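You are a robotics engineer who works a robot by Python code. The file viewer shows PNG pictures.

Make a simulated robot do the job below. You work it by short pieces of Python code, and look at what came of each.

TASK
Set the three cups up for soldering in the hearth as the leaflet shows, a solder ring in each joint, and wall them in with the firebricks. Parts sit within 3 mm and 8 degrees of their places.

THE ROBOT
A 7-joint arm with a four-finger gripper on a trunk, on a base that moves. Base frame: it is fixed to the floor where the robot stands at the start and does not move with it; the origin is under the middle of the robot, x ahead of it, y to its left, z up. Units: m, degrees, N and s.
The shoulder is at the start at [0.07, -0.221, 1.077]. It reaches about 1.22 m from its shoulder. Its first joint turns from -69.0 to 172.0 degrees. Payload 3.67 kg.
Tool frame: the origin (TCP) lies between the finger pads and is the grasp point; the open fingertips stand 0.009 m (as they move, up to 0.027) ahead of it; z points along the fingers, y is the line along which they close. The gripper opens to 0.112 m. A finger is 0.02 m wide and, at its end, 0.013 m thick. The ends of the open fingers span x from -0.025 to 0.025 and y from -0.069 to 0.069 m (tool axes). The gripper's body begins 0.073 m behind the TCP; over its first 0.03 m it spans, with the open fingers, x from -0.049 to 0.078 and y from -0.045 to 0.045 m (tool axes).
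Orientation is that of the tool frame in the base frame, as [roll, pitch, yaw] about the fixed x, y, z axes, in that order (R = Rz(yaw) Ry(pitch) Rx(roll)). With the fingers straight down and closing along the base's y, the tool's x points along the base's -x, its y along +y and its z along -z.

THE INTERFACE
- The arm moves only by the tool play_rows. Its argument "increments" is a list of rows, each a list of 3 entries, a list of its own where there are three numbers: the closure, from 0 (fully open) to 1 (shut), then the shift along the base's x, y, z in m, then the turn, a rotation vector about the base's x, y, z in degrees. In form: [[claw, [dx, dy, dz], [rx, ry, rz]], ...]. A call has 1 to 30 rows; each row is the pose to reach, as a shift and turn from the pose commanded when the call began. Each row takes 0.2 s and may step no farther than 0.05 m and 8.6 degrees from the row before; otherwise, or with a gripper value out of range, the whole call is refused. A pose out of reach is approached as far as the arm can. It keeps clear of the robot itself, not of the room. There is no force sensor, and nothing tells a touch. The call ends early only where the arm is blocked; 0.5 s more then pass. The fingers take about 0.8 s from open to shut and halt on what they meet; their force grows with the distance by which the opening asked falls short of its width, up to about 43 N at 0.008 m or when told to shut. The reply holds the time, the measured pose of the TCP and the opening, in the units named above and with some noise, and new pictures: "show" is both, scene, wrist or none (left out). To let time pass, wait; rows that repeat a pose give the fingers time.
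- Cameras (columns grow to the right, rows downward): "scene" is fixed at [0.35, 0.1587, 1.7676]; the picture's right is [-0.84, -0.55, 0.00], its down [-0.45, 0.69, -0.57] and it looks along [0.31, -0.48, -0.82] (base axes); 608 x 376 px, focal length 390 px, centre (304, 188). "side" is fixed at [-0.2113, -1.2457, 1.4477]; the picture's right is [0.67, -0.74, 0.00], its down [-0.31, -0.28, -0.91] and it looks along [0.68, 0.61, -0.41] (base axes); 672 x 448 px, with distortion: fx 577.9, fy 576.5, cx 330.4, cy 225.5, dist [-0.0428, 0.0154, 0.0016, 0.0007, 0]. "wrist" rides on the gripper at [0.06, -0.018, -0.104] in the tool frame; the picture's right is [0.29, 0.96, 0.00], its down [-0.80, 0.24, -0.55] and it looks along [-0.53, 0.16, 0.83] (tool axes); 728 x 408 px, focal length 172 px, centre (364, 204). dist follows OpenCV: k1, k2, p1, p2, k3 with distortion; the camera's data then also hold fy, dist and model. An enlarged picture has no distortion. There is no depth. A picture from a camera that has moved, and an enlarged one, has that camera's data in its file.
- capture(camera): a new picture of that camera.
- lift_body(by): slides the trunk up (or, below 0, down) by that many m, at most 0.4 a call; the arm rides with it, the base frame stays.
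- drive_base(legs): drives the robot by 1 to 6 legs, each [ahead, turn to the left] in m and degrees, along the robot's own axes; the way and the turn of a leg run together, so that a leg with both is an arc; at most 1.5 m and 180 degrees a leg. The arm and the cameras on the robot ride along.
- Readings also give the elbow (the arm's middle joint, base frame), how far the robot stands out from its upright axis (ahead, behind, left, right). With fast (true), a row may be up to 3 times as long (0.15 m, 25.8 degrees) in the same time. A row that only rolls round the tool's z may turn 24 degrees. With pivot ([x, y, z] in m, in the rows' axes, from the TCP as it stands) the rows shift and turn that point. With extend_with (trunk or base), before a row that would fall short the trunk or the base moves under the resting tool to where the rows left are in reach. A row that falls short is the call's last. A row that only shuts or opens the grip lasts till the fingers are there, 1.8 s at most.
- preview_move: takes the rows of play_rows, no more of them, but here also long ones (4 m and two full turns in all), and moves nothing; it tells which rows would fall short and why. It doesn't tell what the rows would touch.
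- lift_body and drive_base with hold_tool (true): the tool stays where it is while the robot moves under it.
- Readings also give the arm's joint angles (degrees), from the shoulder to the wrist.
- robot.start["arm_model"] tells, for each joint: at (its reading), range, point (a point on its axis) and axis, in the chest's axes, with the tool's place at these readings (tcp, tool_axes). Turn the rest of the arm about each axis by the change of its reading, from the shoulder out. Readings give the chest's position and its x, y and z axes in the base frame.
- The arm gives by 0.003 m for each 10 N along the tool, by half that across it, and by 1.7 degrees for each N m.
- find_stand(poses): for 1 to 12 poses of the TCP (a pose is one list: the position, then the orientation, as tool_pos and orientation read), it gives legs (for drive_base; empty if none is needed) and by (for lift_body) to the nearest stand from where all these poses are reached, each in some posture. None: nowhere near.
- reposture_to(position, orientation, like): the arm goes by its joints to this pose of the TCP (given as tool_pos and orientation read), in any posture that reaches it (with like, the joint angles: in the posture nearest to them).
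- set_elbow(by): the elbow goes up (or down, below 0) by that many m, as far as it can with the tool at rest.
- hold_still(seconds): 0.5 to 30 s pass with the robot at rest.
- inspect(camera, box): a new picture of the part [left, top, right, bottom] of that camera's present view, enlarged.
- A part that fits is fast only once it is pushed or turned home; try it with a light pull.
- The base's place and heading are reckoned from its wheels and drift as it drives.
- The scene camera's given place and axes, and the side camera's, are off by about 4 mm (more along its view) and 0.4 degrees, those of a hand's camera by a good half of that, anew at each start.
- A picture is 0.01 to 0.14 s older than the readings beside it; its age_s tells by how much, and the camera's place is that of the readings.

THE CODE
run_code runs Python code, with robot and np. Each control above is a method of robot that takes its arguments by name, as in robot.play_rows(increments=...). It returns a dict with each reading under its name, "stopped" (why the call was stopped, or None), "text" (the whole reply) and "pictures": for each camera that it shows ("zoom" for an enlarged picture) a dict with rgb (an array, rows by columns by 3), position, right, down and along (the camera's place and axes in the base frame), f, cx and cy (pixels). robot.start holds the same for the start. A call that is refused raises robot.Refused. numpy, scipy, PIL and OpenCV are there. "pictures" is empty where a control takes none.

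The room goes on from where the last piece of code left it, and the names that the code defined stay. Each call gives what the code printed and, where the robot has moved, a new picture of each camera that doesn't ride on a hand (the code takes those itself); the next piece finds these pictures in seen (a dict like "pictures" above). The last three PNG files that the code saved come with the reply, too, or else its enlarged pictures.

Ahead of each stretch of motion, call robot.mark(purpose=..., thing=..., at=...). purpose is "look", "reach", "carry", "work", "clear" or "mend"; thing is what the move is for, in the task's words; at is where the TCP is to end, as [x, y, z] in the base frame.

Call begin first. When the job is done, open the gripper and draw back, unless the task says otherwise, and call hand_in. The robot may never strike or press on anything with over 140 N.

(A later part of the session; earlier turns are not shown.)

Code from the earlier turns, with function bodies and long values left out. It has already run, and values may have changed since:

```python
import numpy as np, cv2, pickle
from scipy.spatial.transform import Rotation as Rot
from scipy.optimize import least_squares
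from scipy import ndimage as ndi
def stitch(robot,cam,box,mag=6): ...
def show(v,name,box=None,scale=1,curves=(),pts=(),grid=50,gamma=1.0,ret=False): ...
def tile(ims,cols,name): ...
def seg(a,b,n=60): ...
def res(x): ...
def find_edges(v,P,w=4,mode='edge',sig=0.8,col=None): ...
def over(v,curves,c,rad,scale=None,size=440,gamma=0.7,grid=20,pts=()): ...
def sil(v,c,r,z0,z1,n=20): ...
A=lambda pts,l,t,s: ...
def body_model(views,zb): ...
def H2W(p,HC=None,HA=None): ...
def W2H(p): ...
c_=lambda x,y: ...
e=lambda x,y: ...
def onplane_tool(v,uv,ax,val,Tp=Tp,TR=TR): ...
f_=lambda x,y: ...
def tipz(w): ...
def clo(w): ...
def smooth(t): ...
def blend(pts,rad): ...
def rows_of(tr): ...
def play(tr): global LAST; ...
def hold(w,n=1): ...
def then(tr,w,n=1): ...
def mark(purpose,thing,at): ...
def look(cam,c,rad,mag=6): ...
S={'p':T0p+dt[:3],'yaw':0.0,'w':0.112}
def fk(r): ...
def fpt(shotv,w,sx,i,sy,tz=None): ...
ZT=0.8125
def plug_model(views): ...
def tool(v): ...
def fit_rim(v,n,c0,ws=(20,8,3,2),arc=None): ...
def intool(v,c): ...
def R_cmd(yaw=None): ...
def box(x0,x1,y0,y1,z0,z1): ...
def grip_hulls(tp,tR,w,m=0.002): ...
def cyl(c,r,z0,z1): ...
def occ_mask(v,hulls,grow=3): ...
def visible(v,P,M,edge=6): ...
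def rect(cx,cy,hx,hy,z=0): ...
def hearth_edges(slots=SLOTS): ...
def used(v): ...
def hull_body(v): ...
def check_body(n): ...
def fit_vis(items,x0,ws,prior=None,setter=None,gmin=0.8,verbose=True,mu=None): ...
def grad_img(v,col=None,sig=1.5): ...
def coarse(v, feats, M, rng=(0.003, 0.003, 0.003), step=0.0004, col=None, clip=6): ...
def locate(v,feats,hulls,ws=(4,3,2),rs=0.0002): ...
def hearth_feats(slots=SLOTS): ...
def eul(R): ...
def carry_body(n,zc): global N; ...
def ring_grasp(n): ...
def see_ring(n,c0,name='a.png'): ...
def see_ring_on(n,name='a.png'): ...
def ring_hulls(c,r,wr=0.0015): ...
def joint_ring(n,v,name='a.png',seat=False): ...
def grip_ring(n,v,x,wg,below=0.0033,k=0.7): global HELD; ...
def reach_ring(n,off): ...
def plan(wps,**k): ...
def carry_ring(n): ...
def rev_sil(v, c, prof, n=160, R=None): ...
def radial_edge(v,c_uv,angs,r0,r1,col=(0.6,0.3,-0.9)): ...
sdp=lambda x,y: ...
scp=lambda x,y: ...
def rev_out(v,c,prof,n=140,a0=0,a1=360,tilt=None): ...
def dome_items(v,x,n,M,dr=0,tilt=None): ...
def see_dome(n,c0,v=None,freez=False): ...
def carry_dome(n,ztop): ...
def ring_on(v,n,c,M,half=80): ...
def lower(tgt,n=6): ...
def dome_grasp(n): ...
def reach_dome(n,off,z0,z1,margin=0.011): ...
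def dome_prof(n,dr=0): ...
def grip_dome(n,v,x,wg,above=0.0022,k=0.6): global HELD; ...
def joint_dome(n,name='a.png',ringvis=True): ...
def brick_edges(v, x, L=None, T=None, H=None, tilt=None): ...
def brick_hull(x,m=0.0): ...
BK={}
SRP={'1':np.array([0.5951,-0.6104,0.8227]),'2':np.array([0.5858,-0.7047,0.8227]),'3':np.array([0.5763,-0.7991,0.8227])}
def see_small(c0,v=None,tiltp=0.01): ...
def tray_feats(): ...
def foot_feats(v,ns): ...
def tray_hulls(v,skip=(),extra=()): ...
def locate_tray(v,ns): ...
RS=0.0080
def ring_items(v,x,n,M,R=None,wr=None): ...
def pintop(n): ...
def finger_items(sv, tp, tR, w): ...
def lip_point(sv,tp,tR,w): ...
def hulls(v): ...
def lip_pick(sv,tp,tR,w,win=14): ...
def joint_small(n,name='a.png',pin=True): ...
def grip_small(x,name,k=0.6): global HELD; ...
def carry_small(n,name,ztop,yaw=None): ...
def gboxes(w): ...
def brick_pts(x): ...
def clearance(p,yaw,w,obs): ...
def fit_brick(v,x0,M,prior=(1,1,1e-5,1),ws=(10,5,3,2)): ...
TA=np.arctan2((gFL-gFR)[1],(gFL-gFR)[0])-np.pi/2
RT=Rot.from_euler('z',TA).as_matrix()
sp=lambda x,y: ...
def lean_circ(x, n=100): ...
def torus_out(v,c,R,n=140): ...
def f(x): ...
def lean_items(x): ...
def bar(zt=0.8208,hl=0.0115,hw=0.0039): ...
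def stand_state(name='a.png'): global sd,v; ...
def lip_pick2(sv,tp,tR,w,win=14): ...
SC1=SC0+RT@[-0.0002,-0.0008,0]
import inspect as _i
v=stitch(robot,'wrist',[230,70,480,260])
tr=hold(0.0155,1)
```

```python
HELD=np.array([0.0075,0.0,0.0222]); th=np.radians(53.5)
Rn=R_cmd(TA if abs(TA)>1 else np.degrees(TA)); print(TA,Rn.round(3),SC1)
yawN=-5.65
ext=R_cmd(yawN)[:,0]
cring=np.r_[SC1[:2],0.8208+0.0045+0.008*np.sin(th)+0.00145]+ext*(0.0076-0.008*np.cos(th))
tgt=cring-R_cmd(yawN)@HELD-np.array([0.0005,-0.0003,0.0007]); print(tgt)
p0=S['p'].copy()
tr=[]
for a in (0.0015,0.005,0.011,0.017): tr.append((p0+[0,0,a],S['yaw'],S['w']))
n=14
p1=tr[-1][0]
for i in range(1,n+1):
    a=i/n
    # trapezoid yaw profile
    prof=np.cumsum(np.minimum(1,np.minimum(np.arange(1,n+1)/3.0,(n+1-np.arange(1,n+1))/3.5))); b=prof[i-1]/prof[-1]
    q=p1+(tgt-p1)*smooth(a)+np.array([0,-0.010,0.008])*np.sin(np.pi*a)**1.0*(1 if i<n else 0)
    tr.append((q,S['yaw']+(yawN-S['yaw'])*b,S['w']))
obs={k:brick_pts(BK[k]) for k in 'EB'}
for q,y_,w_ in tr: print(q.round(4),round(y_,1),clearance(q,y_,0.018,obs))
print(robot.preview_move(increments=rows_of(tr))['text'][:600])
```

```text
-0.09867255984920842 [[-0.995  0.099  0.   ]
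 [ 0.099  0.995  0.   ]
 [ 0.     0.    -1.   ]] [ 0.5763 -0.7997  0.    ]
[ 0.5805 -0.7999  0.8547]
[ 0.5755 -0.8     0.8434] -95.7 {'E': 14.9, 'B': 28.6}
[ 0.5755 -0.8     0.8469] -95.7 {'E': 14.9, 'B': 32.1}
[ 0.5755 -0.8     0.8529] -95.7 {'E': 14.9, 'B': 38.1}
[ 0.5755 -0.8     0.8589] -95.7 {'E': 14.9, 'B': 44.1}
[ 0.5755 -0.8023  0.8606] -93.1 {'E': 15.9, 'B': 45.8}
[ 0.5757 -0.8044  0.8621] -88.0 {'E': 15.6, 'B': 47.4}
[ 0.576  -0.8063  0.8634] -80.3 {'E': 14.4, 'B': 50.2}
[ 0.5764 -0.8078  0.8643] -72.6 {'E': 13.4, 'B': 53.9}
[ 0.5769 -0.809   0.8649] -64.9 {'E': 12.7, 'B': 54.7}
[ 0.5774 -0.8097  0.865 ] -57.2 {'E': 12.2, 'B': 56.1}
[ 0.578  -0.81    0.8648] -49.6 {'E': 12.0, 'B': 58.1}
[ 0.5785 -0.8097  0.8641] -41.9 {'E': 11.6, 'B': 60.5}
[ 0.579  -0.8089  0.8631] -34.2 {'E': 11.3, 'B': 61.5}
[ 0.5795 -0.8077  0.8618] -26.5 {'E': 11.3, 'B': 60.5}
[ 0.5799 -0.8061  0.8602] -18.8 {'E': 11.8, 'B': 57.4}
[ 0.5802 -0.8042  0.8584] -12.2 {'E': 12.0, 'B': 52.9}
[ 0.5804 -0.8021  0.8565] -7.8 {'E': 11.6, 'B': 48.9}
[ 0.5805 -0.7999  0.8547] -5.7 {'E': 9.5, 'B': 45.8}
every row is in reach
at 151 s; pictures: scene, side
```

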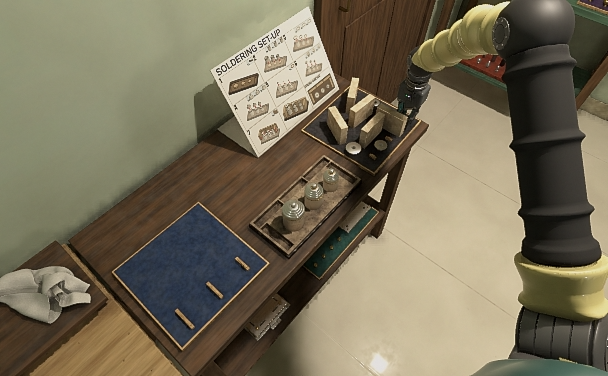

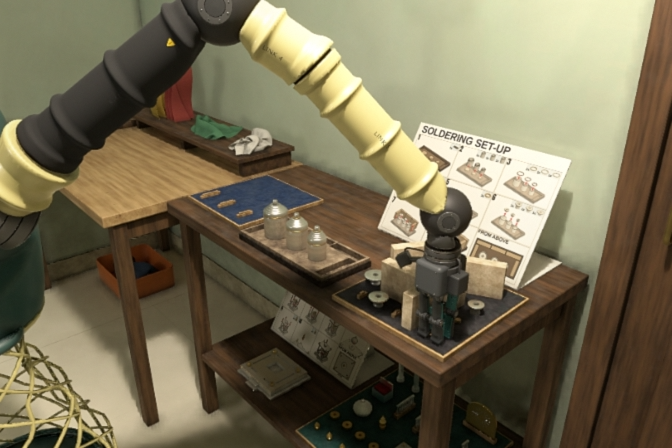

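```python
mark('mend','small solder ring',tgt)
play(tr[:4])
assert LAST['gripper_width']>0.017
play(tr[4:])
v=stitch(robot,'wrist',[290,120,420,220]); sd=look('side',SRP['3'],0.04)
tp,tR=tool(v); v.extra=np.r_[v.R0@(S['p']+np.array([0.0005,-0.0003,0.0007])-tp),0,0,0]; tp,tR=tool(v)
def stand_edges(z=0.8208):
    return [SC1+[0,0,z]+e@RT.T for e in (seg((-0.0116,-0.0039,0),(0.0116,-0.0039,0),24),seg((0.0116,0.0039,0),(-0.0116,0.0039,0),24),seg((0.0116,-0.0039,0),(0.0116,0.0039,0),12),seg((-0.0116,0.0039,0),(-0.0116,-0.0039,0),12))]
def key_edges(z=0.824):
    return [SC1+[0,0,z]+e@RT.T for e in (seg((-0.0045,-0.0024,0),(0.0045,-0.0024,0),12),seg((0.0045,0.0024,0),(-0.0045,0.0024,0),12),seg((0.0045,-0.0024,0),(0.0045,0.0024,0),8),seg((-0.0045,0.0024,0),(-0.0045,-0.0024,0),8))]
def held_circ(tp,tR,c,th,r=0.008):
    a=np.linspace(0,2*np.pi,80); e1=np.array([np.cos(th),0,np.sin(th)])
    return tp+(c+r*np.cos(a)[:,None]*e1+r*np.sin(a)[:,None]*np.array([0,1,0]))@tR.T
cv_=stand_edges()+key_edges()+[held_circ(tp,tR,HELD,th)]
tile([over(v,cv_,tp+tR@HELD,0.024,size=800,gamma=0.5),show(sd,None,ret=True,scale=2.6,gamma=0.7,curves=cv_)],2,'a.png')
```

```text
t 151.8 rows 4 cmd [ 0.5755 -0.8     0.8589] yaw -95.7 w 0.0155 | meas-cmd mm [ 0.1 -0.3 -0.7] [179.7, -0.1, 84.5] w 0.018 J [143.1, 32.4, -38.9, 88.5, 3.8, -43.8, 43.8]
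t 155.2 rows 14 cmd [ 0.5805 -0.7999  0.8547] yaw -5.7 w 0.0155 | meas-cmd mm [0.9 0.5 0.9] [-179.9, 0.2, 174.3] w 0.018 J [153.7, 46.1, -27.3, 88.2, -30.0, -47.7, -21.7]
at 155 s; pictures: scene, side, a.png
```

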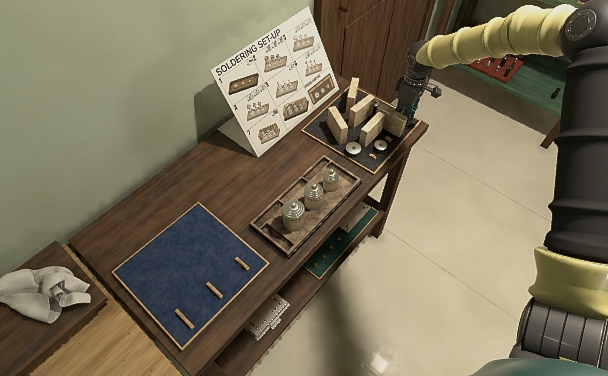

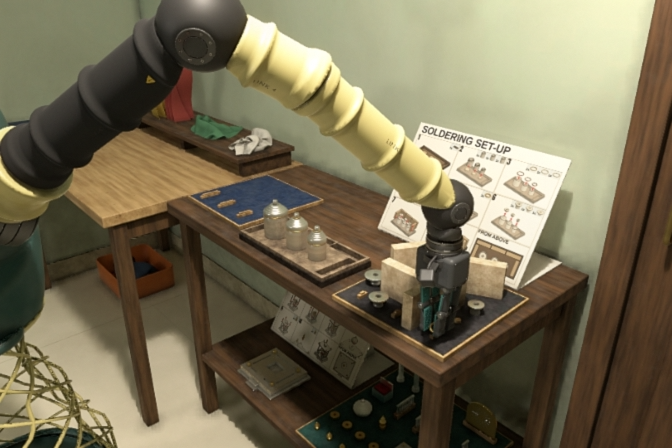

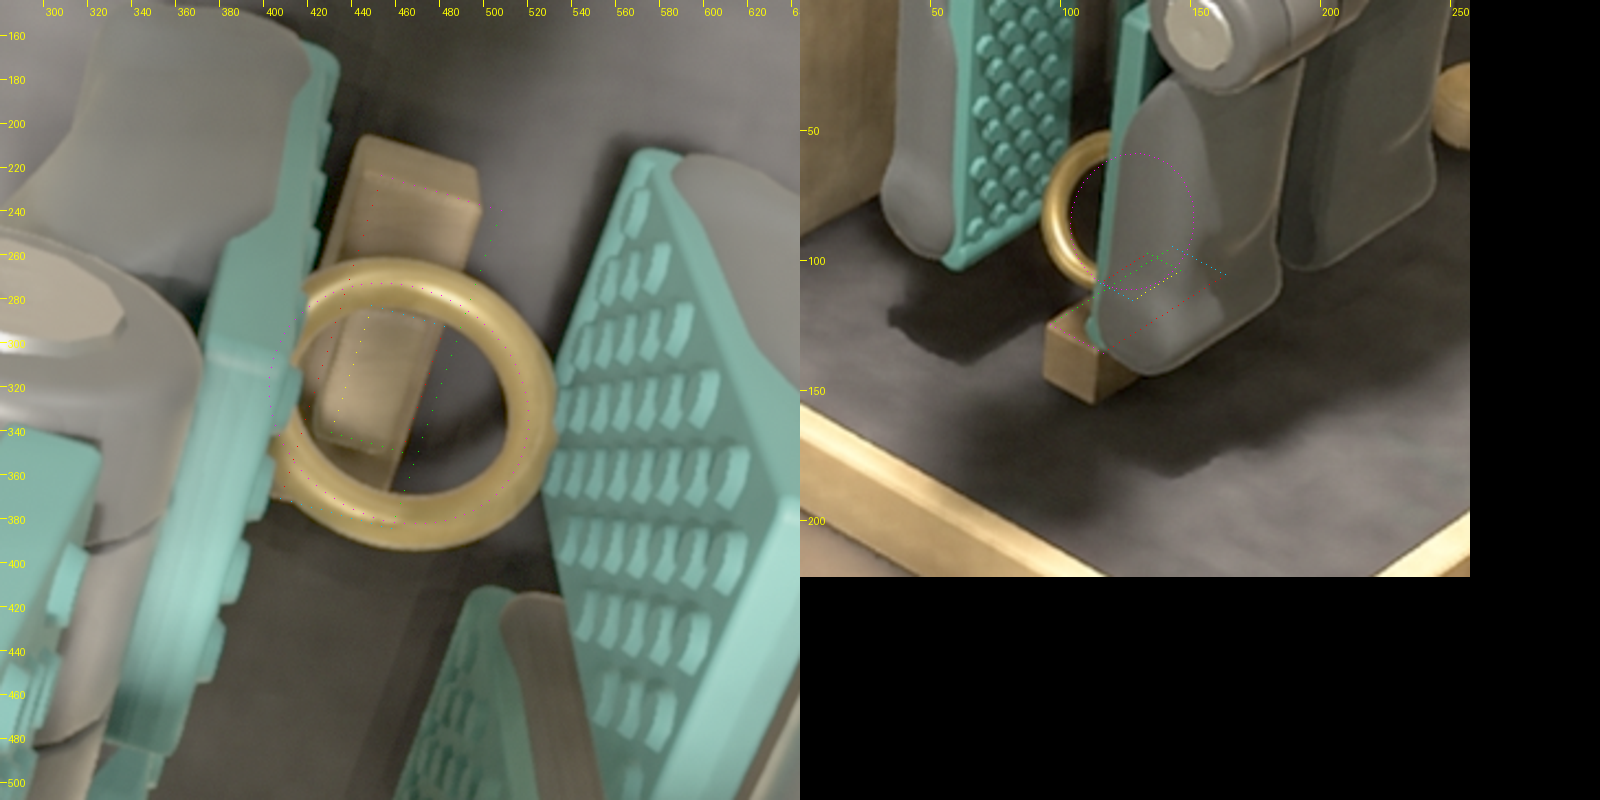

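```python
def SP(x,y,z): return SC1+np.array([x,y,0])@RT.T+[0,0,z]
def ring_tool(y): 
    # y: centre in tool (3), lean about tool y, roll
    R=Rot.from_euler('yx',[-y[3],y[4]]).as_matrix()
    return y[:3],R
def torus_sil(view,c,R,r=0.008,wr=0.00145,n=70):
    a=np.linspace(0,2*np.pi,n,endpoint=False); C=c+r*(np.cos(a)[:,None]*R[:,0]+np.sin(a)[:,None]*R[:,1])
    T=-np.sin(a)[:,None]*R[:,0]+np.cos(a)[:,None]*R[:,1]; p,_=view.pose(); d=C-p; N=np.cross(T,d); N/=np.linalg.norm(N,axis=1)[:,None]
    s=np.sign(((C-c)*N).sum(1).sum()); N*=s
    return C+wr*N,C-wr*N
def stand2(y0,name='a.png',t0=None,zprior=0.001):
    global v,sd
    v=stitch(robot,'wrist',[290,120,420,220]); sd=look('side',SRP['3'],0.04); w=LAST['gripper_width']
    tp,tR=tool(v); t0=S['p']+(np.array([0.0005,0.001,0.0012]) if t0 is None else t0)-tp
    def st(x): v.extra=np.r_[v.R0@(t0+x),0,0,0]
    st(np.zeros(3)); tp,tR=tool(v); M=occ_mask(v,grip_hulls(tp,tR,w,-0.0002),2)
    # ring in the tool frame
    y=np.array(y0,float)
    def rc(y,view=None):
        c,R=ring_tool(y); tp_,tR_=tool(v); return torus_sil(view or v,tp_+tR_@c,tR_@R)
    for wn in (6,4,2):
        cs=rc(y); E=[find_edges(v,c_,wn,'edge',sig=1.0) for c_ in cs]; OK=[(e[2]>0.5)&visible(v,c_,M) for e,c_ in zip(E,cs)]
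        def f(z):
            r=np.concatenate([((v.proj(c_)-e[0])*e[1]).sum(1)[ok] for c_,e,ok in zip(rc(z),E,OK)])
            return np.r_[np.arcsinh(r),(z-y0)/np.array([.003,.0005,.001,.5,.1])]
        y=least_squares(f,y,x_scale=[.001,.001,.001,.1,.1]).x
    c,R=ring_tool(y); Mr=M.copy()
    im=np.zeros(M.shape,np.uint8); o,i_=rc(y); cv2.polylines(im,[np.round(v.proj((o+i_)/2)).astype(np.int32)],True,1,28); Mr|=im>0
    edges=[np.linspace(SP(-.0116,-.0035,ZT),SP(-.0116,.0035,ZT),14),np.linspace(SP(-.011,-.0039,.8208),SP(.011,-.0039,.8208),40),np.linspace(SP(-.011,.0039,ZT),SP(.011,.0039,ZT),40),np.linspace(SP(.0116,-.0035,.8208),SP(.0116,.0035,.8208),14)]
    x=np.zeros(3)
    for wn in (7,4,2):
        st(x); E=[find_edges(v,e,wn,'edge',sig=1.0) for e in edges]; OK=[(e[2]>0.5)&visible(v,c_,Mr) for e,c_ in zip(E,edges)]
        def f(x):
            st(x); r=np.concatenate([((v.proj(c_)-e[0])*e[1]).sum(1)[ok] for c_,e,ok in zip(edges,E,OK)])
            return np.r_[np.arcsinh(r)*0.5,x/np.array([0.002,0.002,zprior])]
        x=least_squares(f,x,x_scale=0.001).x
    st(x); tp,tR=tool(v); cw=tp+tR@c; Rw_=tR@R; low=cw+0.008*Rw_[:,0]
    rel=lambda p:(np.r_[((p-SC1)@RT)[:2],p[2]-0.8208]*1000).round(1)
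    print('ring in tool',y[:3],'lean',np.degrees(y[3:]).round(1),'centre rel. stand',rel(cw),'low edge',rel(low),'tool-cmd',((tp-S['p'])*1000).round(1),'w',w)
    tile([over(v,list(rc(y))+[e[ok] for e,ok in zip(edges,OK) if ok.sum()]+key_edges(),tp+tR@c,0.024,size=800,gamma=0.6),show(sd,None,ret=True,scale=2.6,gamma=0.7,curves=list(rc(y,sd))+stand_edges(),pts=[lip_point(sd,tp,tR,w)] if False else None)],2,name)
    return y,tp
yR,tp=stand2(np.r_[HELD,th,0])
```

```text
ring in tool [ 0.0083 -0.0001  0.0205] lean [54.2 -4.4] centre rel. stand [-4.   0.8 14.5] low edge [-8.7  1.2  8. ] tool-cmd [0.1 0.7 1.2] w 0.018
Traceback (most recent call last):
  File "code92", line 42, in <module>
    yR,tp=stand2(np.r_[HELD,th,0])
          ~~~~~~^^^^^^^^^^^^^^^^^^
  File "code92", line 40, in stand2
    tile([over(v,list(rc(y))+[e[ok] for e,ok in zip(edges,OK) if ok.sum()]+key_edges(),tp+tR@c,0.024,size=800,gamma=0.6),show(sd,None,ret=True,scale=2.6,gamma=0.7,curves=list(rc(y,sd))+stand_edges(),pts=[lip_point(sd,tp,tR,w)] if False else None)],2,name)
                                                                                                                         ~~~~^^^^^^^^^^^^^^^^^^^^^^^^^^^^^^^^^^^^^^^^^^^^^^^^^^^^^^^^^^^^^^^^^^^^^^^^^^^^^^^^^^^^^^^^^^^^^^^^^^^^^^^^^^^^^^^^^^^^^^^^^
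TypeError: 'NoneType' object is not iterable
at 155 s; pictures: 860_zoom.png, 861_zoom.png, 863_zoom.png
```

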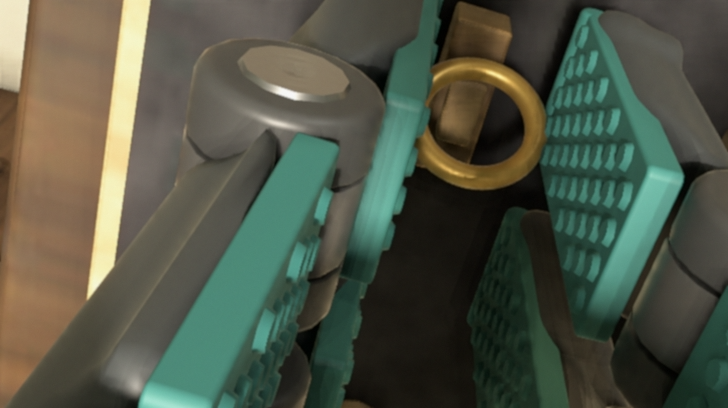

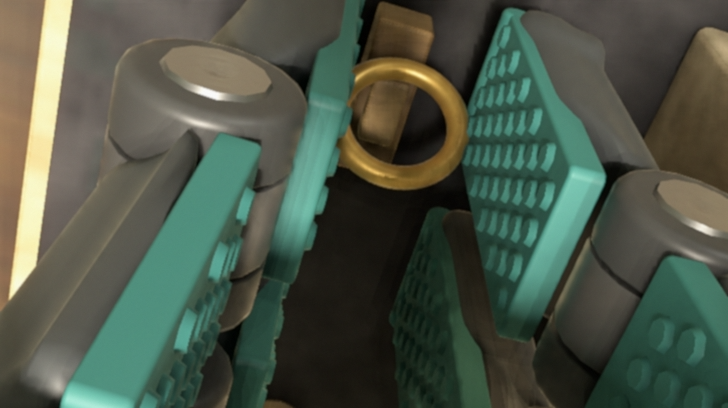

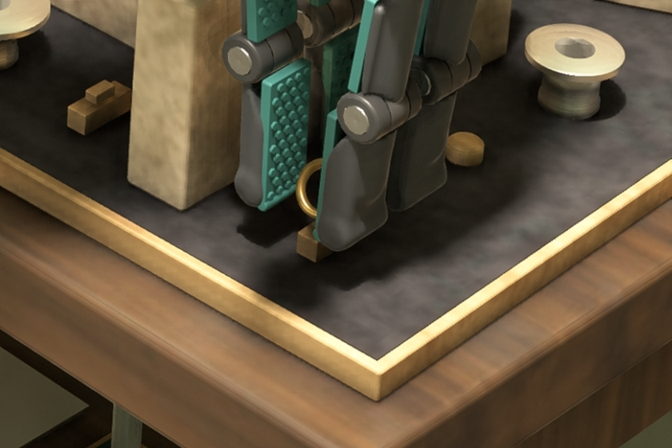

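```python
src=_i.getsource(stand2).replace(",pts=[lip_point(sd,tp,tR,w)] if False else None","")
exec(src)
yR,tp=stand2(np.r_[HELD,th,0])
```

```text
ring in tool [ 0.0083 -0.0001  0.0206] lean [54.2 -4.4] centre rel. stand [-4.   0.8 14.4] low edge [-8.6  1.2  7.9] tool-cmd [0.1 0.7 1.1] w 0.018
at 155 s; pictures: a.png
```

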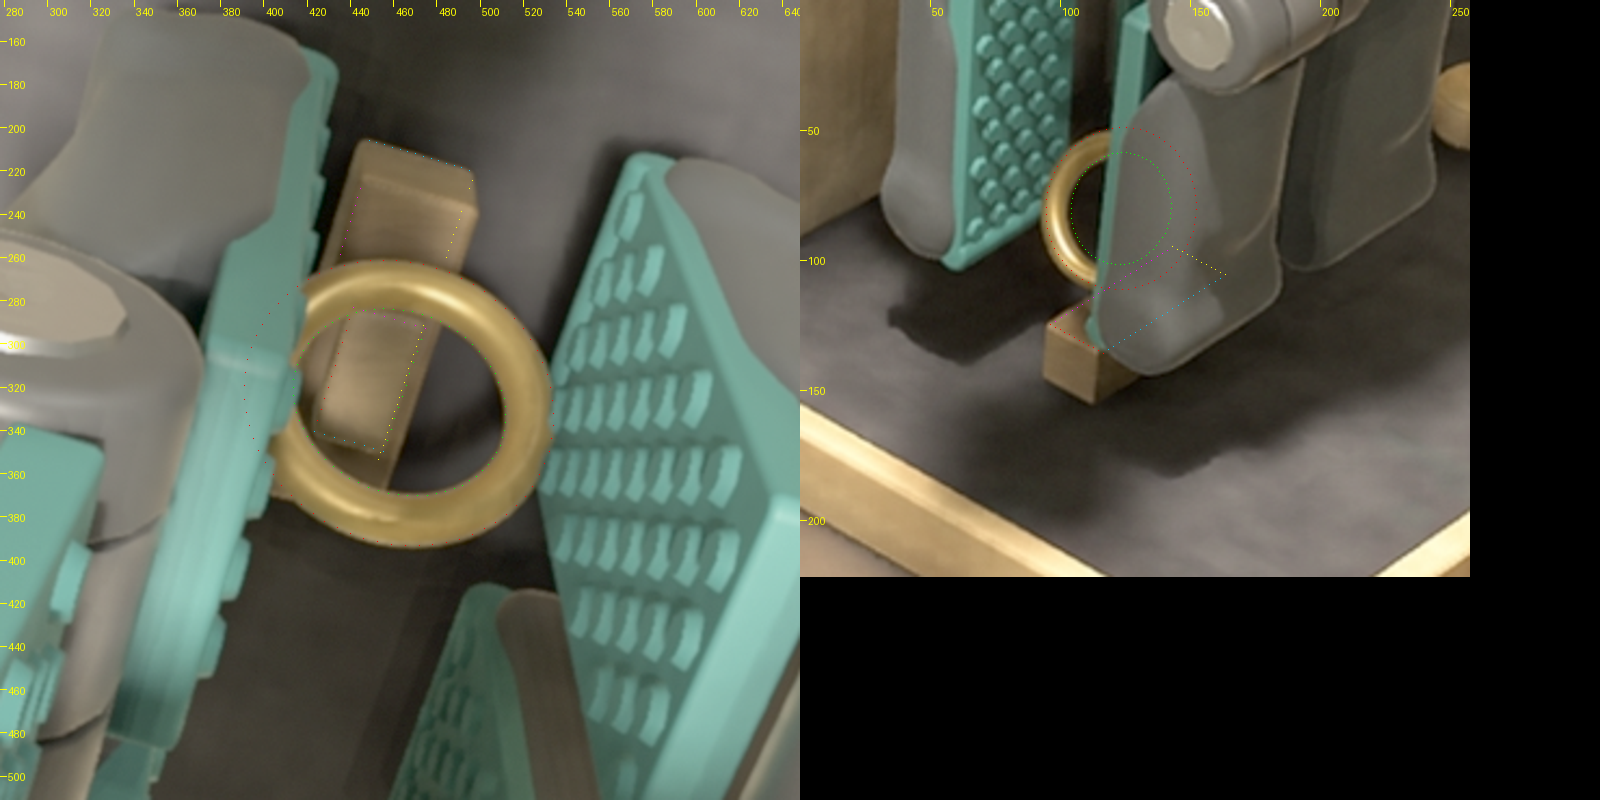

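```python
p0=S['p'].copy()
def D(x,y,z): return p0+np.array([x,y,0])@RT.T*1e-3+[0,0,z*1e-3]
tr=[(D(*d),S['yaw'],S['w']) for d in [(0.6,-0.5,-1.5),(1.1,-0.9,-4.0),(1.2,-0.9,-6.2),(2.2,-0.9,-7.8),(3.2,-0.9,-9.0)]]
mark('mend','small solder ring',tr[-1][0])
play(tr)
yR,tp=stand2(np.r_[0.0083,0,0.0200,np.radians(42),0],t0=np.array([0.0001,0.0007,0.001]))
```

```text
t 156.6 rows 5 cmd [ 0.5836 -0.8011  0.8457] yaw -5.7 w 0.0155 | meas-cmd mm [ 1.1 -0.4  0.9] [-179.9, -0.1, 174.3] w 0.018 J [152.3, 46.5, -26.6, 87.2, -29.9, -47.8, -21.8]
ring in tool [ 0.0084 -0.0004  0.0187] lean [40.  -1.3] centre rel. stand [-0.4 -0.5  6.9] low edge [-6.5 -0.4  1.7] tool-cmd [0.7 0.6 0.6] w 0.018
at 157 s; pictures: scene, side, a.png
```

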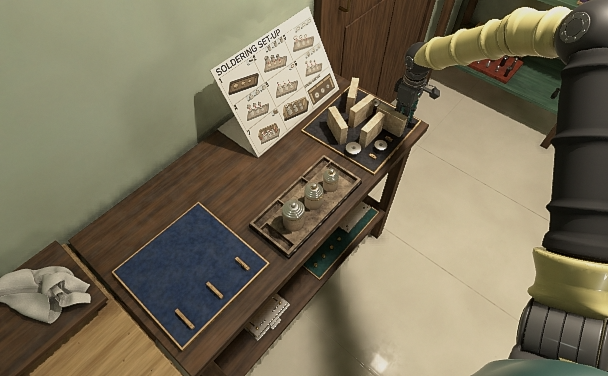

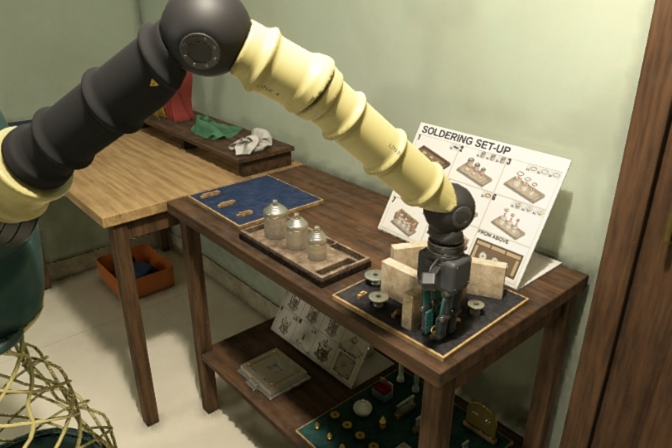

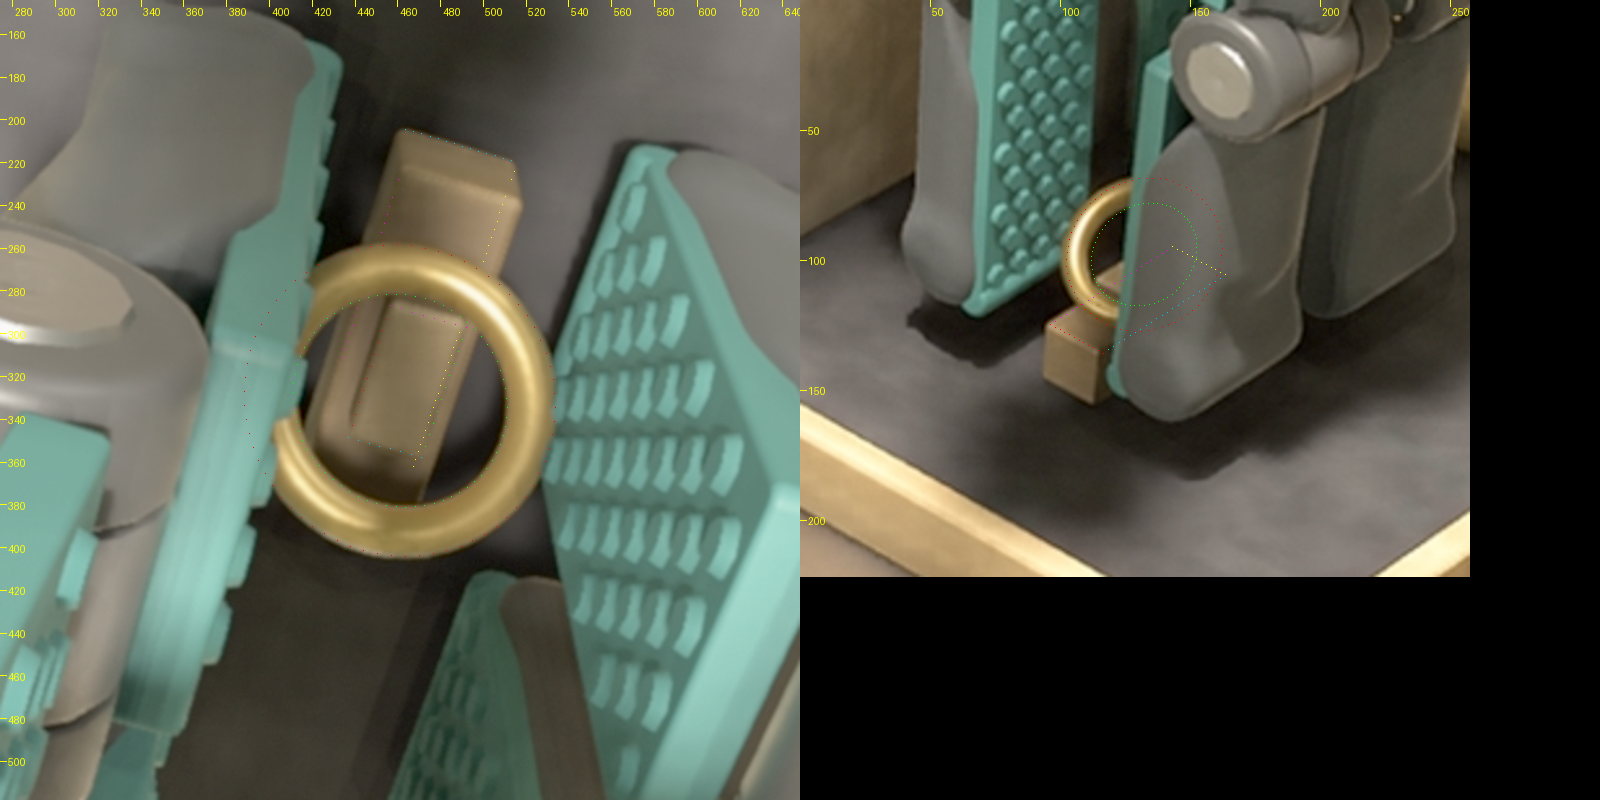

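```python
p0=S['p'].copy()
tr=[(p0,S['yaw'],0.025)]+[(D(*d),S['yaw'],0.025) for d in [(-1.2,0,-0.2),(-4.0,0.1,-0.9),(-6.6,0.2,-1.5),(-7.6,0.2,-1.8)]]
mark('mend','small solder ring',tr[-1][0])
play(tr)
yR,tp=stand2(np.r_[0.0,0,0.0222,0,0],t0=np.array([0.0005,0.0007,0.0007]))
```

```text
t 158.8 rows 5 cmd [ 0.576  -0.8001  0.8439] yaw -5.7 w 0.0250 | meas-cmd mm [0.5 0.4 0.2] [-179.9, -0.2, 174.3] w 0.0243 J [153.0, 46.4, -27.5, 88.3, -30.0, -47.1, -21.9]
ring in tool [ 0.0001 -0.0008  0.0217] lean [12.7  6.1] centre rel. stand [ 0.6 -0.1  1.5] low edge [-7.2 -0.3 -0.3] tool-cmd [1.2 1.  0.1] w 0.0243
at 159 s; pictures: scene, side, a.png
```

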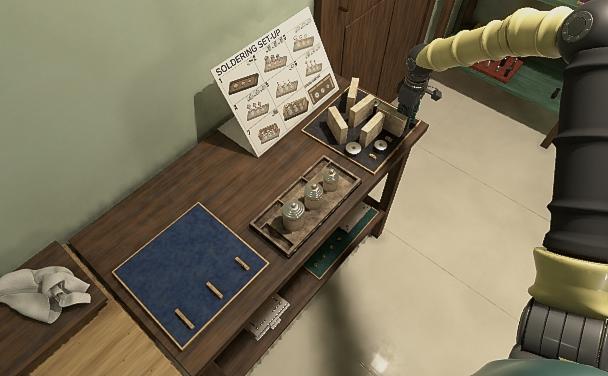

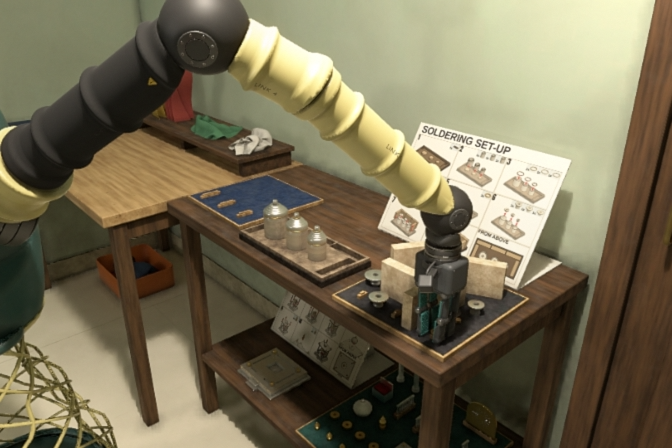

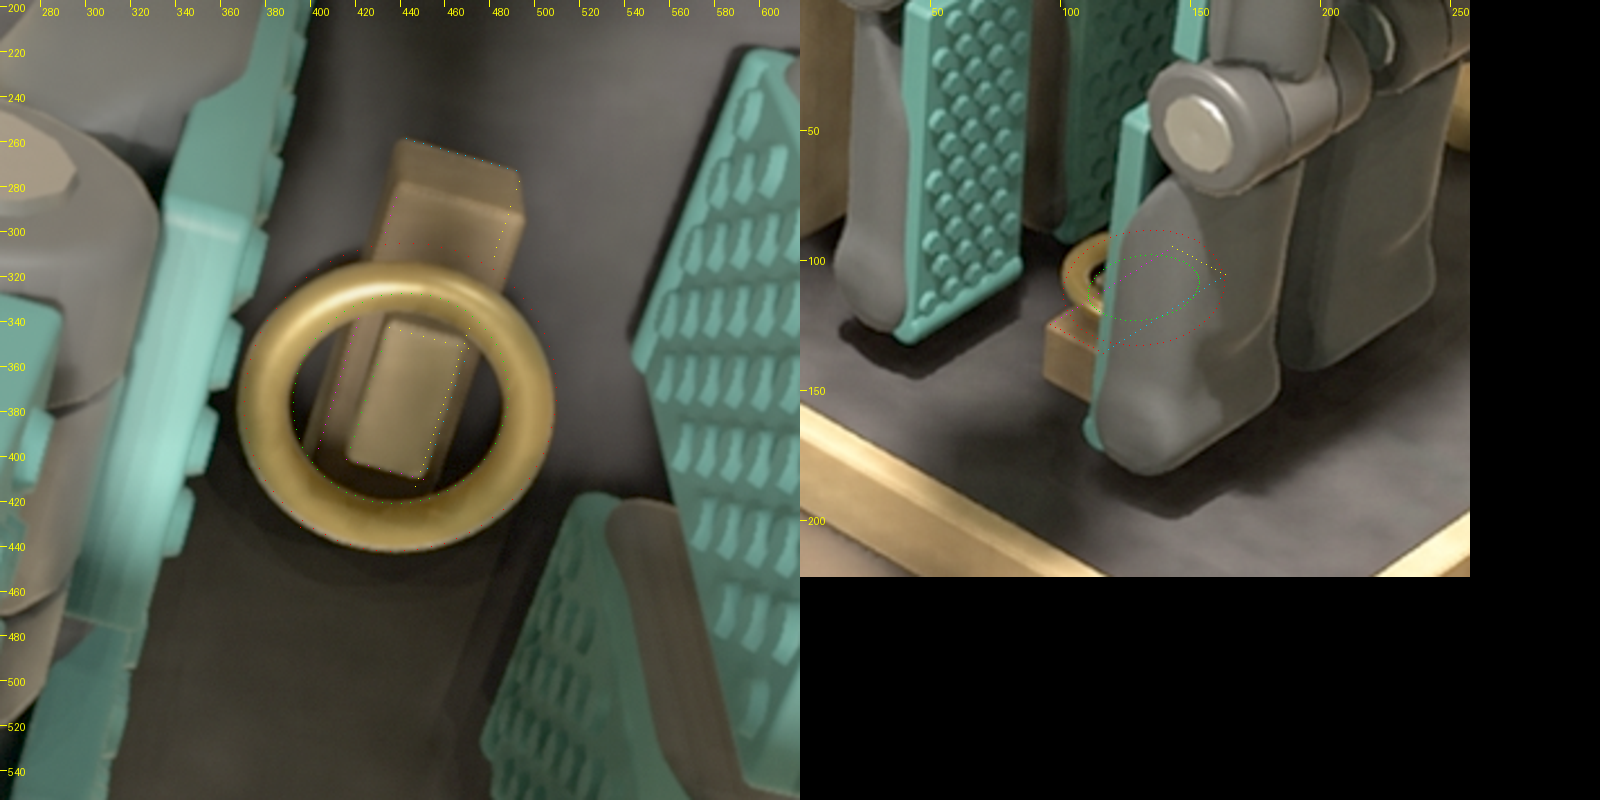

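```python
v,x,cv_=see_small(SC1+[0.0008,0,0.8223],None)
show(v,'a.png',curves=cv_,scale=1.4)
print(tipz(0.025),tipz(0.0155),LAST['tool_pos'],LAST['chest position'])
print(x[:3])
```

```text
fit [ 0.5775 -0.7999  0.8233 -0.001  -0.0014] mad 0.24 n 247
ring in tool [-0.0008 -0.0008  0.0224] tilt [-0.1 -0.1] tips below centre 0.0040 tool-cmd [0.4 1.4 0.8]
0.0264188596057335 0.025956232585576687 [0.5765, -0.7997, 0.8441] [0.0017, -0.0002, 1.0777]
[ 0.5775 -0.7999  0.8233]
at 159 s; pictures: a.png
```

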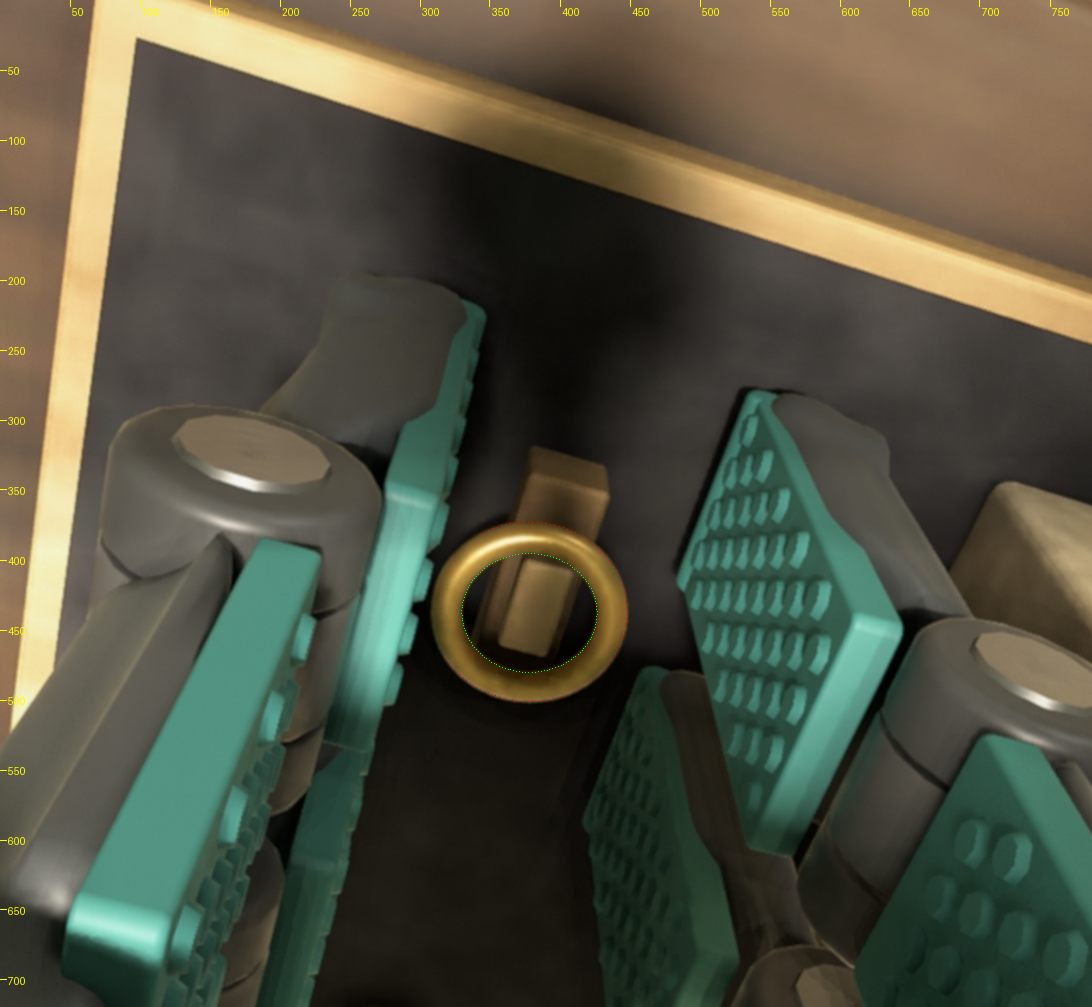

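```python
mark('reach','small solder ring',S['p'])
play([(S['p'].copy(),S['yaw'],0.0125)])
v2=stitch(robot,'wrist',[230,70,480,240]); tp,tR=tool(v2); M=occ_mask(v2,grip_hulls(tp,tR,LAST['gripper_width'],-0.0003),1)
def it(y): return ring_items(v2,np.r_[tp+tR@y[:3],y[3:]],RS,M)
y=fit_vis(it,[0,-0.0001,0.0224,0,0],(8,4,2),prior=[1,0.00015,0.001,0.03,0.03]); HELD=y[:3]
print('held',HELD,'tilt',np.degrees(y[3:]).round(1),LAST['gripper_width'],LAST['chest position'])
sd=look('side',SRP['3'],0.04)
tile([over(v2,used(v2),tp+tR@HELD,0.024,size=800,gamma=0.6),show(sd,None,ret=True,scale=2.6,gamma=0.7)],2,'a.png')
```

```text
t 159.8 rows 1 cmd [ 0.576  -0.8001  0.8439] yaw -5.7 w 0.0125 | meas-cmd mm [ 0.7 -0.2  1.2] [179.9, -0.2, 174.3] w 0.0155 J [153.0, 46.5, -27.5, 88.2, -29.9, -47.3, -21.9]
fit [ 0.0002 -0.0001  0.0223 -0.0354 -0.0156] mad 0.26 n 142
held [ 0.0002 -0.0001  0.0223] tilt [-2.  -0.9] 0.0155 [-0.0001, -0.0009, 1.0773]
at 160 s; pictures: scene, side, a.png
```

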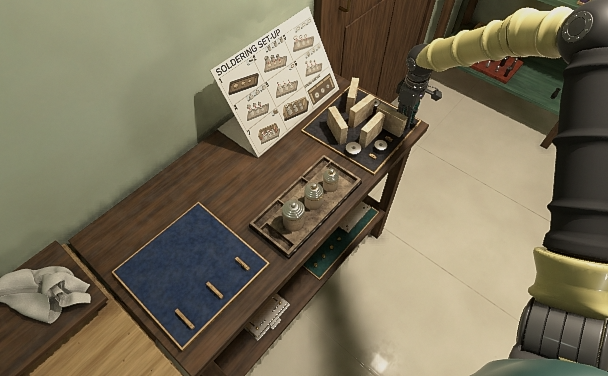

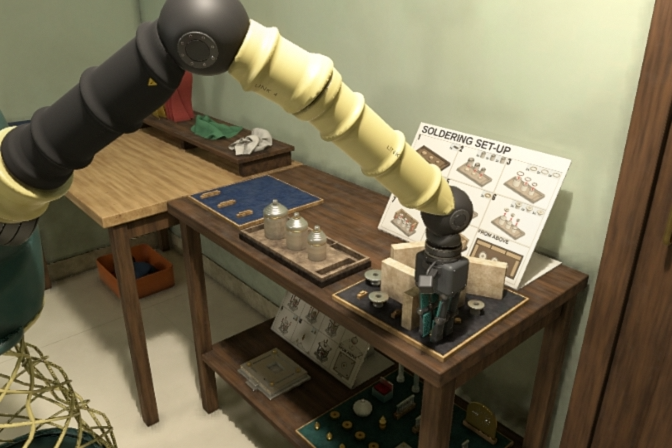

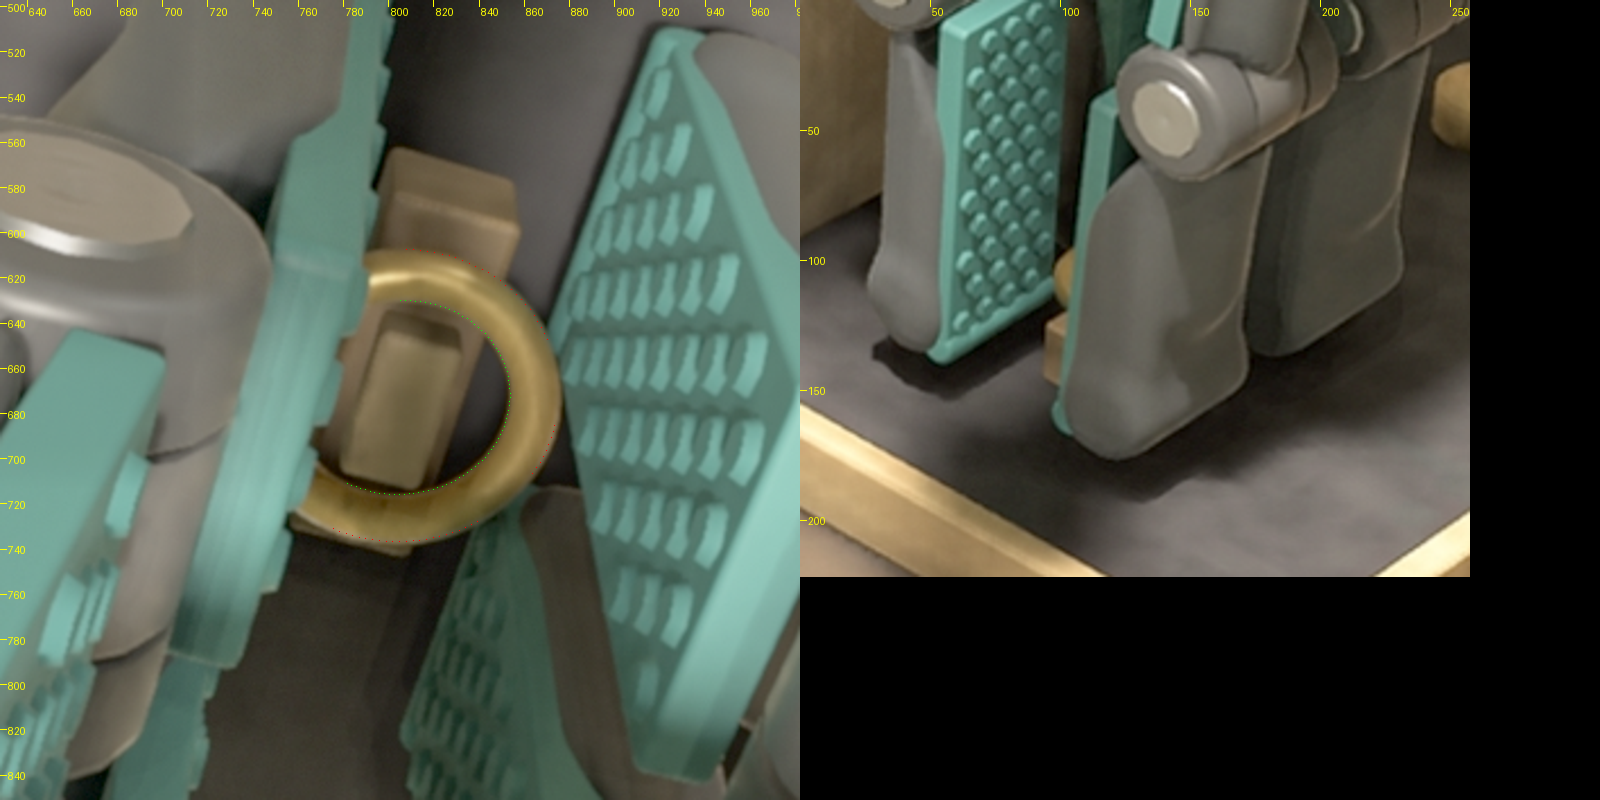

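```python
carry_small('L','small solder ring',0.92)
cr=joint_small('L')
```

```text
t 166.6 rows 29 cmd [ 0.6673 -0.2774  0.9439] yaw -5.7 w 0.0125 | meas-cmd mm [1.2 0.  0.7] [-180.0, -0.2, 174.3] w 0.0155 J [152.5, 8.7, -0.1, 113.8, -12.1, -39.3, 11.0]
side res [-11.8  10.9] pin-ring mm [ 3.94 -2.96  0.76] ring in tool [ 0.0001 -0.0001  0.0223] tilt [-0.6 -2. ] tool-cmd [-3.8  3.2 -3.3]
at 167 s; pictures: scene, side, a.png
```

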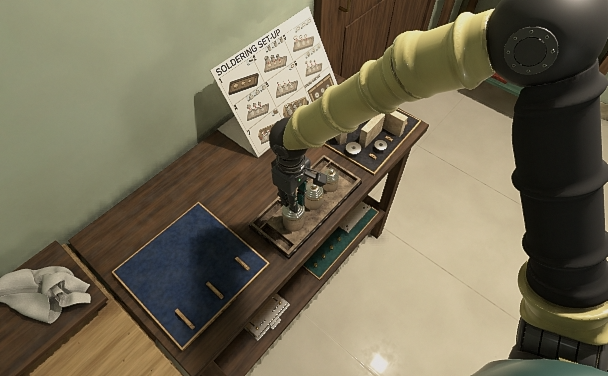

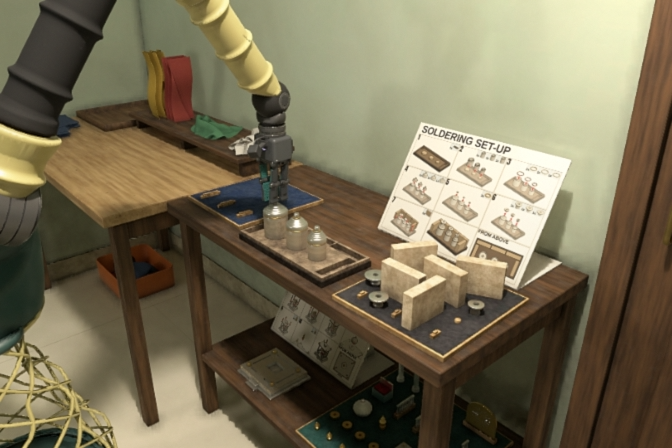

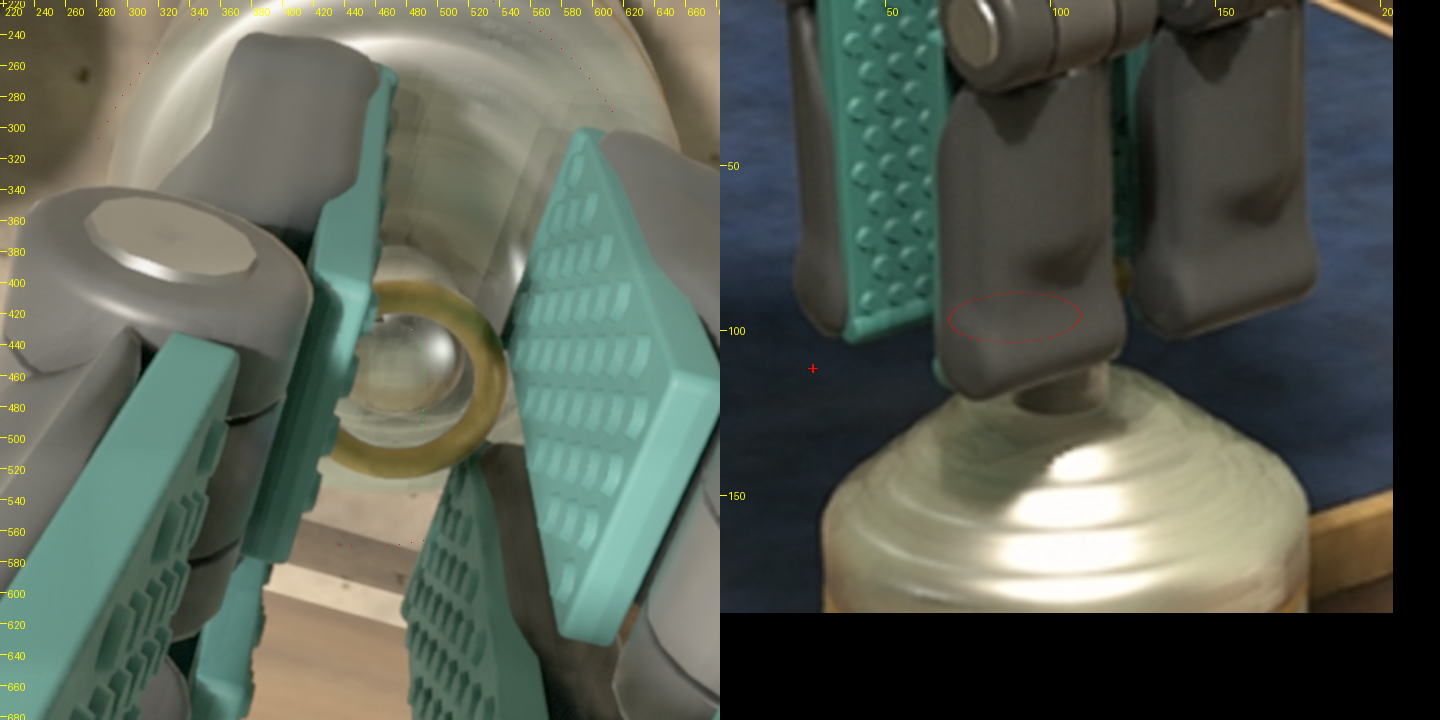

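```python
def lip_pick(sv,tp,tR,w,win=14):
    uv=sv.proj(lip_point(sv,tp,tR,w)); u0,v0=int(uv[0]),int(uv[1]); k=4
    sub=sv.rgb[v0-win:v0+win,u0-win:u0+win].astype(np.float32); sub=cv2.resize(sub,None,fx=k,fy=k,interpolation=cv2.INTER_CUBIC)
    m=((sub[...,1]-sub[...,0])/(sub[...,1]+sub[...,0]+10)>0.10)&(sub[...,1]>sub[...,2]*1.0)
    lab,nl=ndi.label(m); m=lab==(np.bincount(lab.ravel())[1:].argmax()+1)
    ys,xs=np.nonzero(m); sgn=np.sign(uv[0]-sv.proj(tp)[0]); dd=np.array([0.45*sgn,0.89]); s=xs*dd[0]+ys*dd[1]; top=s>s.max()-2
    e=np.array([xs[top].mean()+0.5,ys[top].mean()+0.5])/k+[u0-win,v0-win]
    return e-dd*0.0009*sv.f/np.linalg.norm(tp-sv.pose()[0])
src=_i.getsource(joint_small).replace("curves=[circ(cr,RS)]","curves=[circ(cr,RS),rev_out(sd,cb,dome_prof(n),140),rev_out(sd,cb,[(0.0058,0.024)]+PIN,60),circ(cb+[0,0,0.024],0.012,50)]")
exec(src)
cr=joint_small('L')
```

```text
side res [1.  1.7] pin-ring mm [-0.61 -0.38 -2.5 ] ring in tool [ 0.0001 -0.0001  0.0223] tilt [-0.8 -2.1] tool-cmd [ 0.8  0.6 -0. ]
at 167 s; pictures: a.png
```

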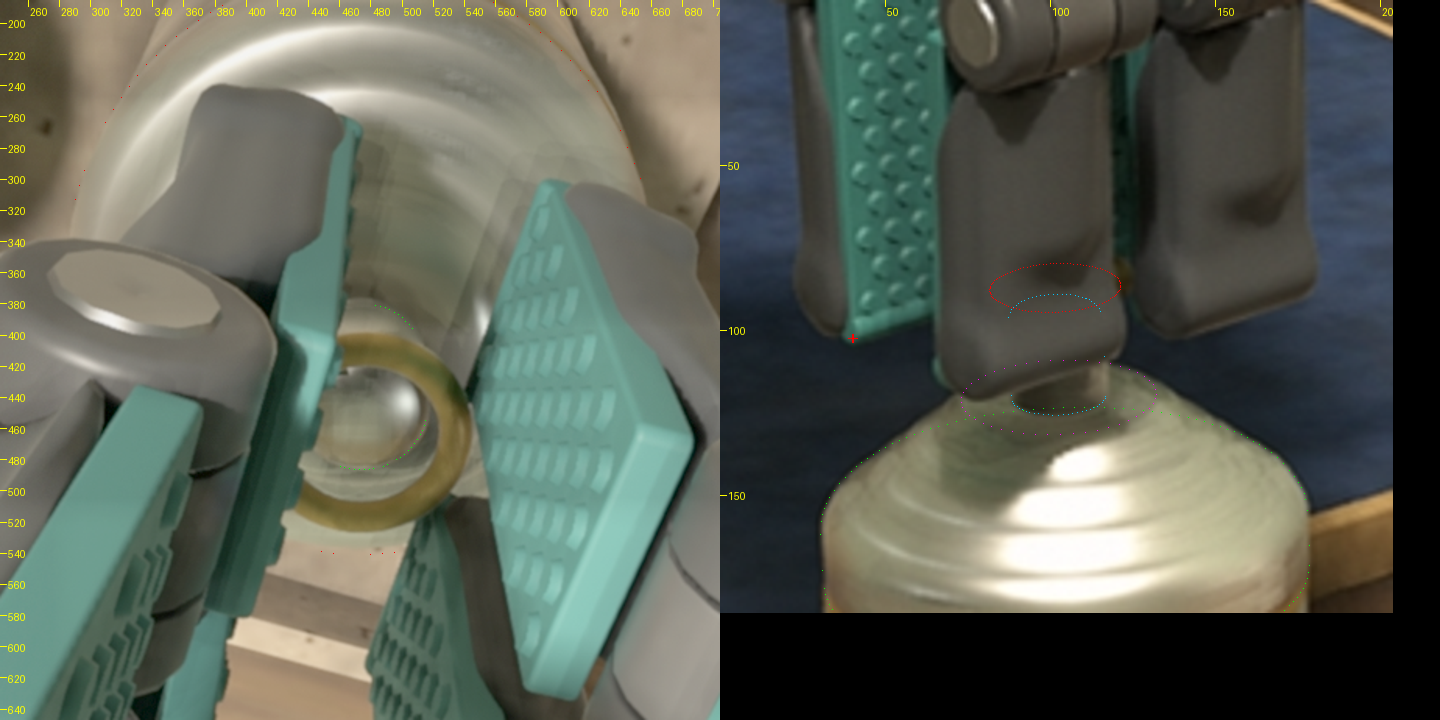

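```python
tgt=S['p']+np.array([-0.0005,-0.0004,-0.0093])
mark('carry','small solder ring',tgt)
lower(tgt,7)
cr=joint_small('L')
```

```text
t 168.3 rows 7 cmd [ 0.6668 -0.2778  0.9346] yaw -5.7 w 0.0125 | meas-cmd mm [ 1.4 -0.2  0.1] [-180.0, -0.2, 174.3] w 0.0155 J [151.8, 8.7, -0.3, 114.1, -12.2, -38.3, 11.0]
side res [0.2 2. ] pin-ring mm [ 0.32 -0.03  6.92] ring in tool [ 0.0002 -0.0001  0.0223] tilt [-1.7 -2. ] tool-cmd [ 0.4  0.8 -0.1]
at 168 s; pictures: scene, side, a.png
```

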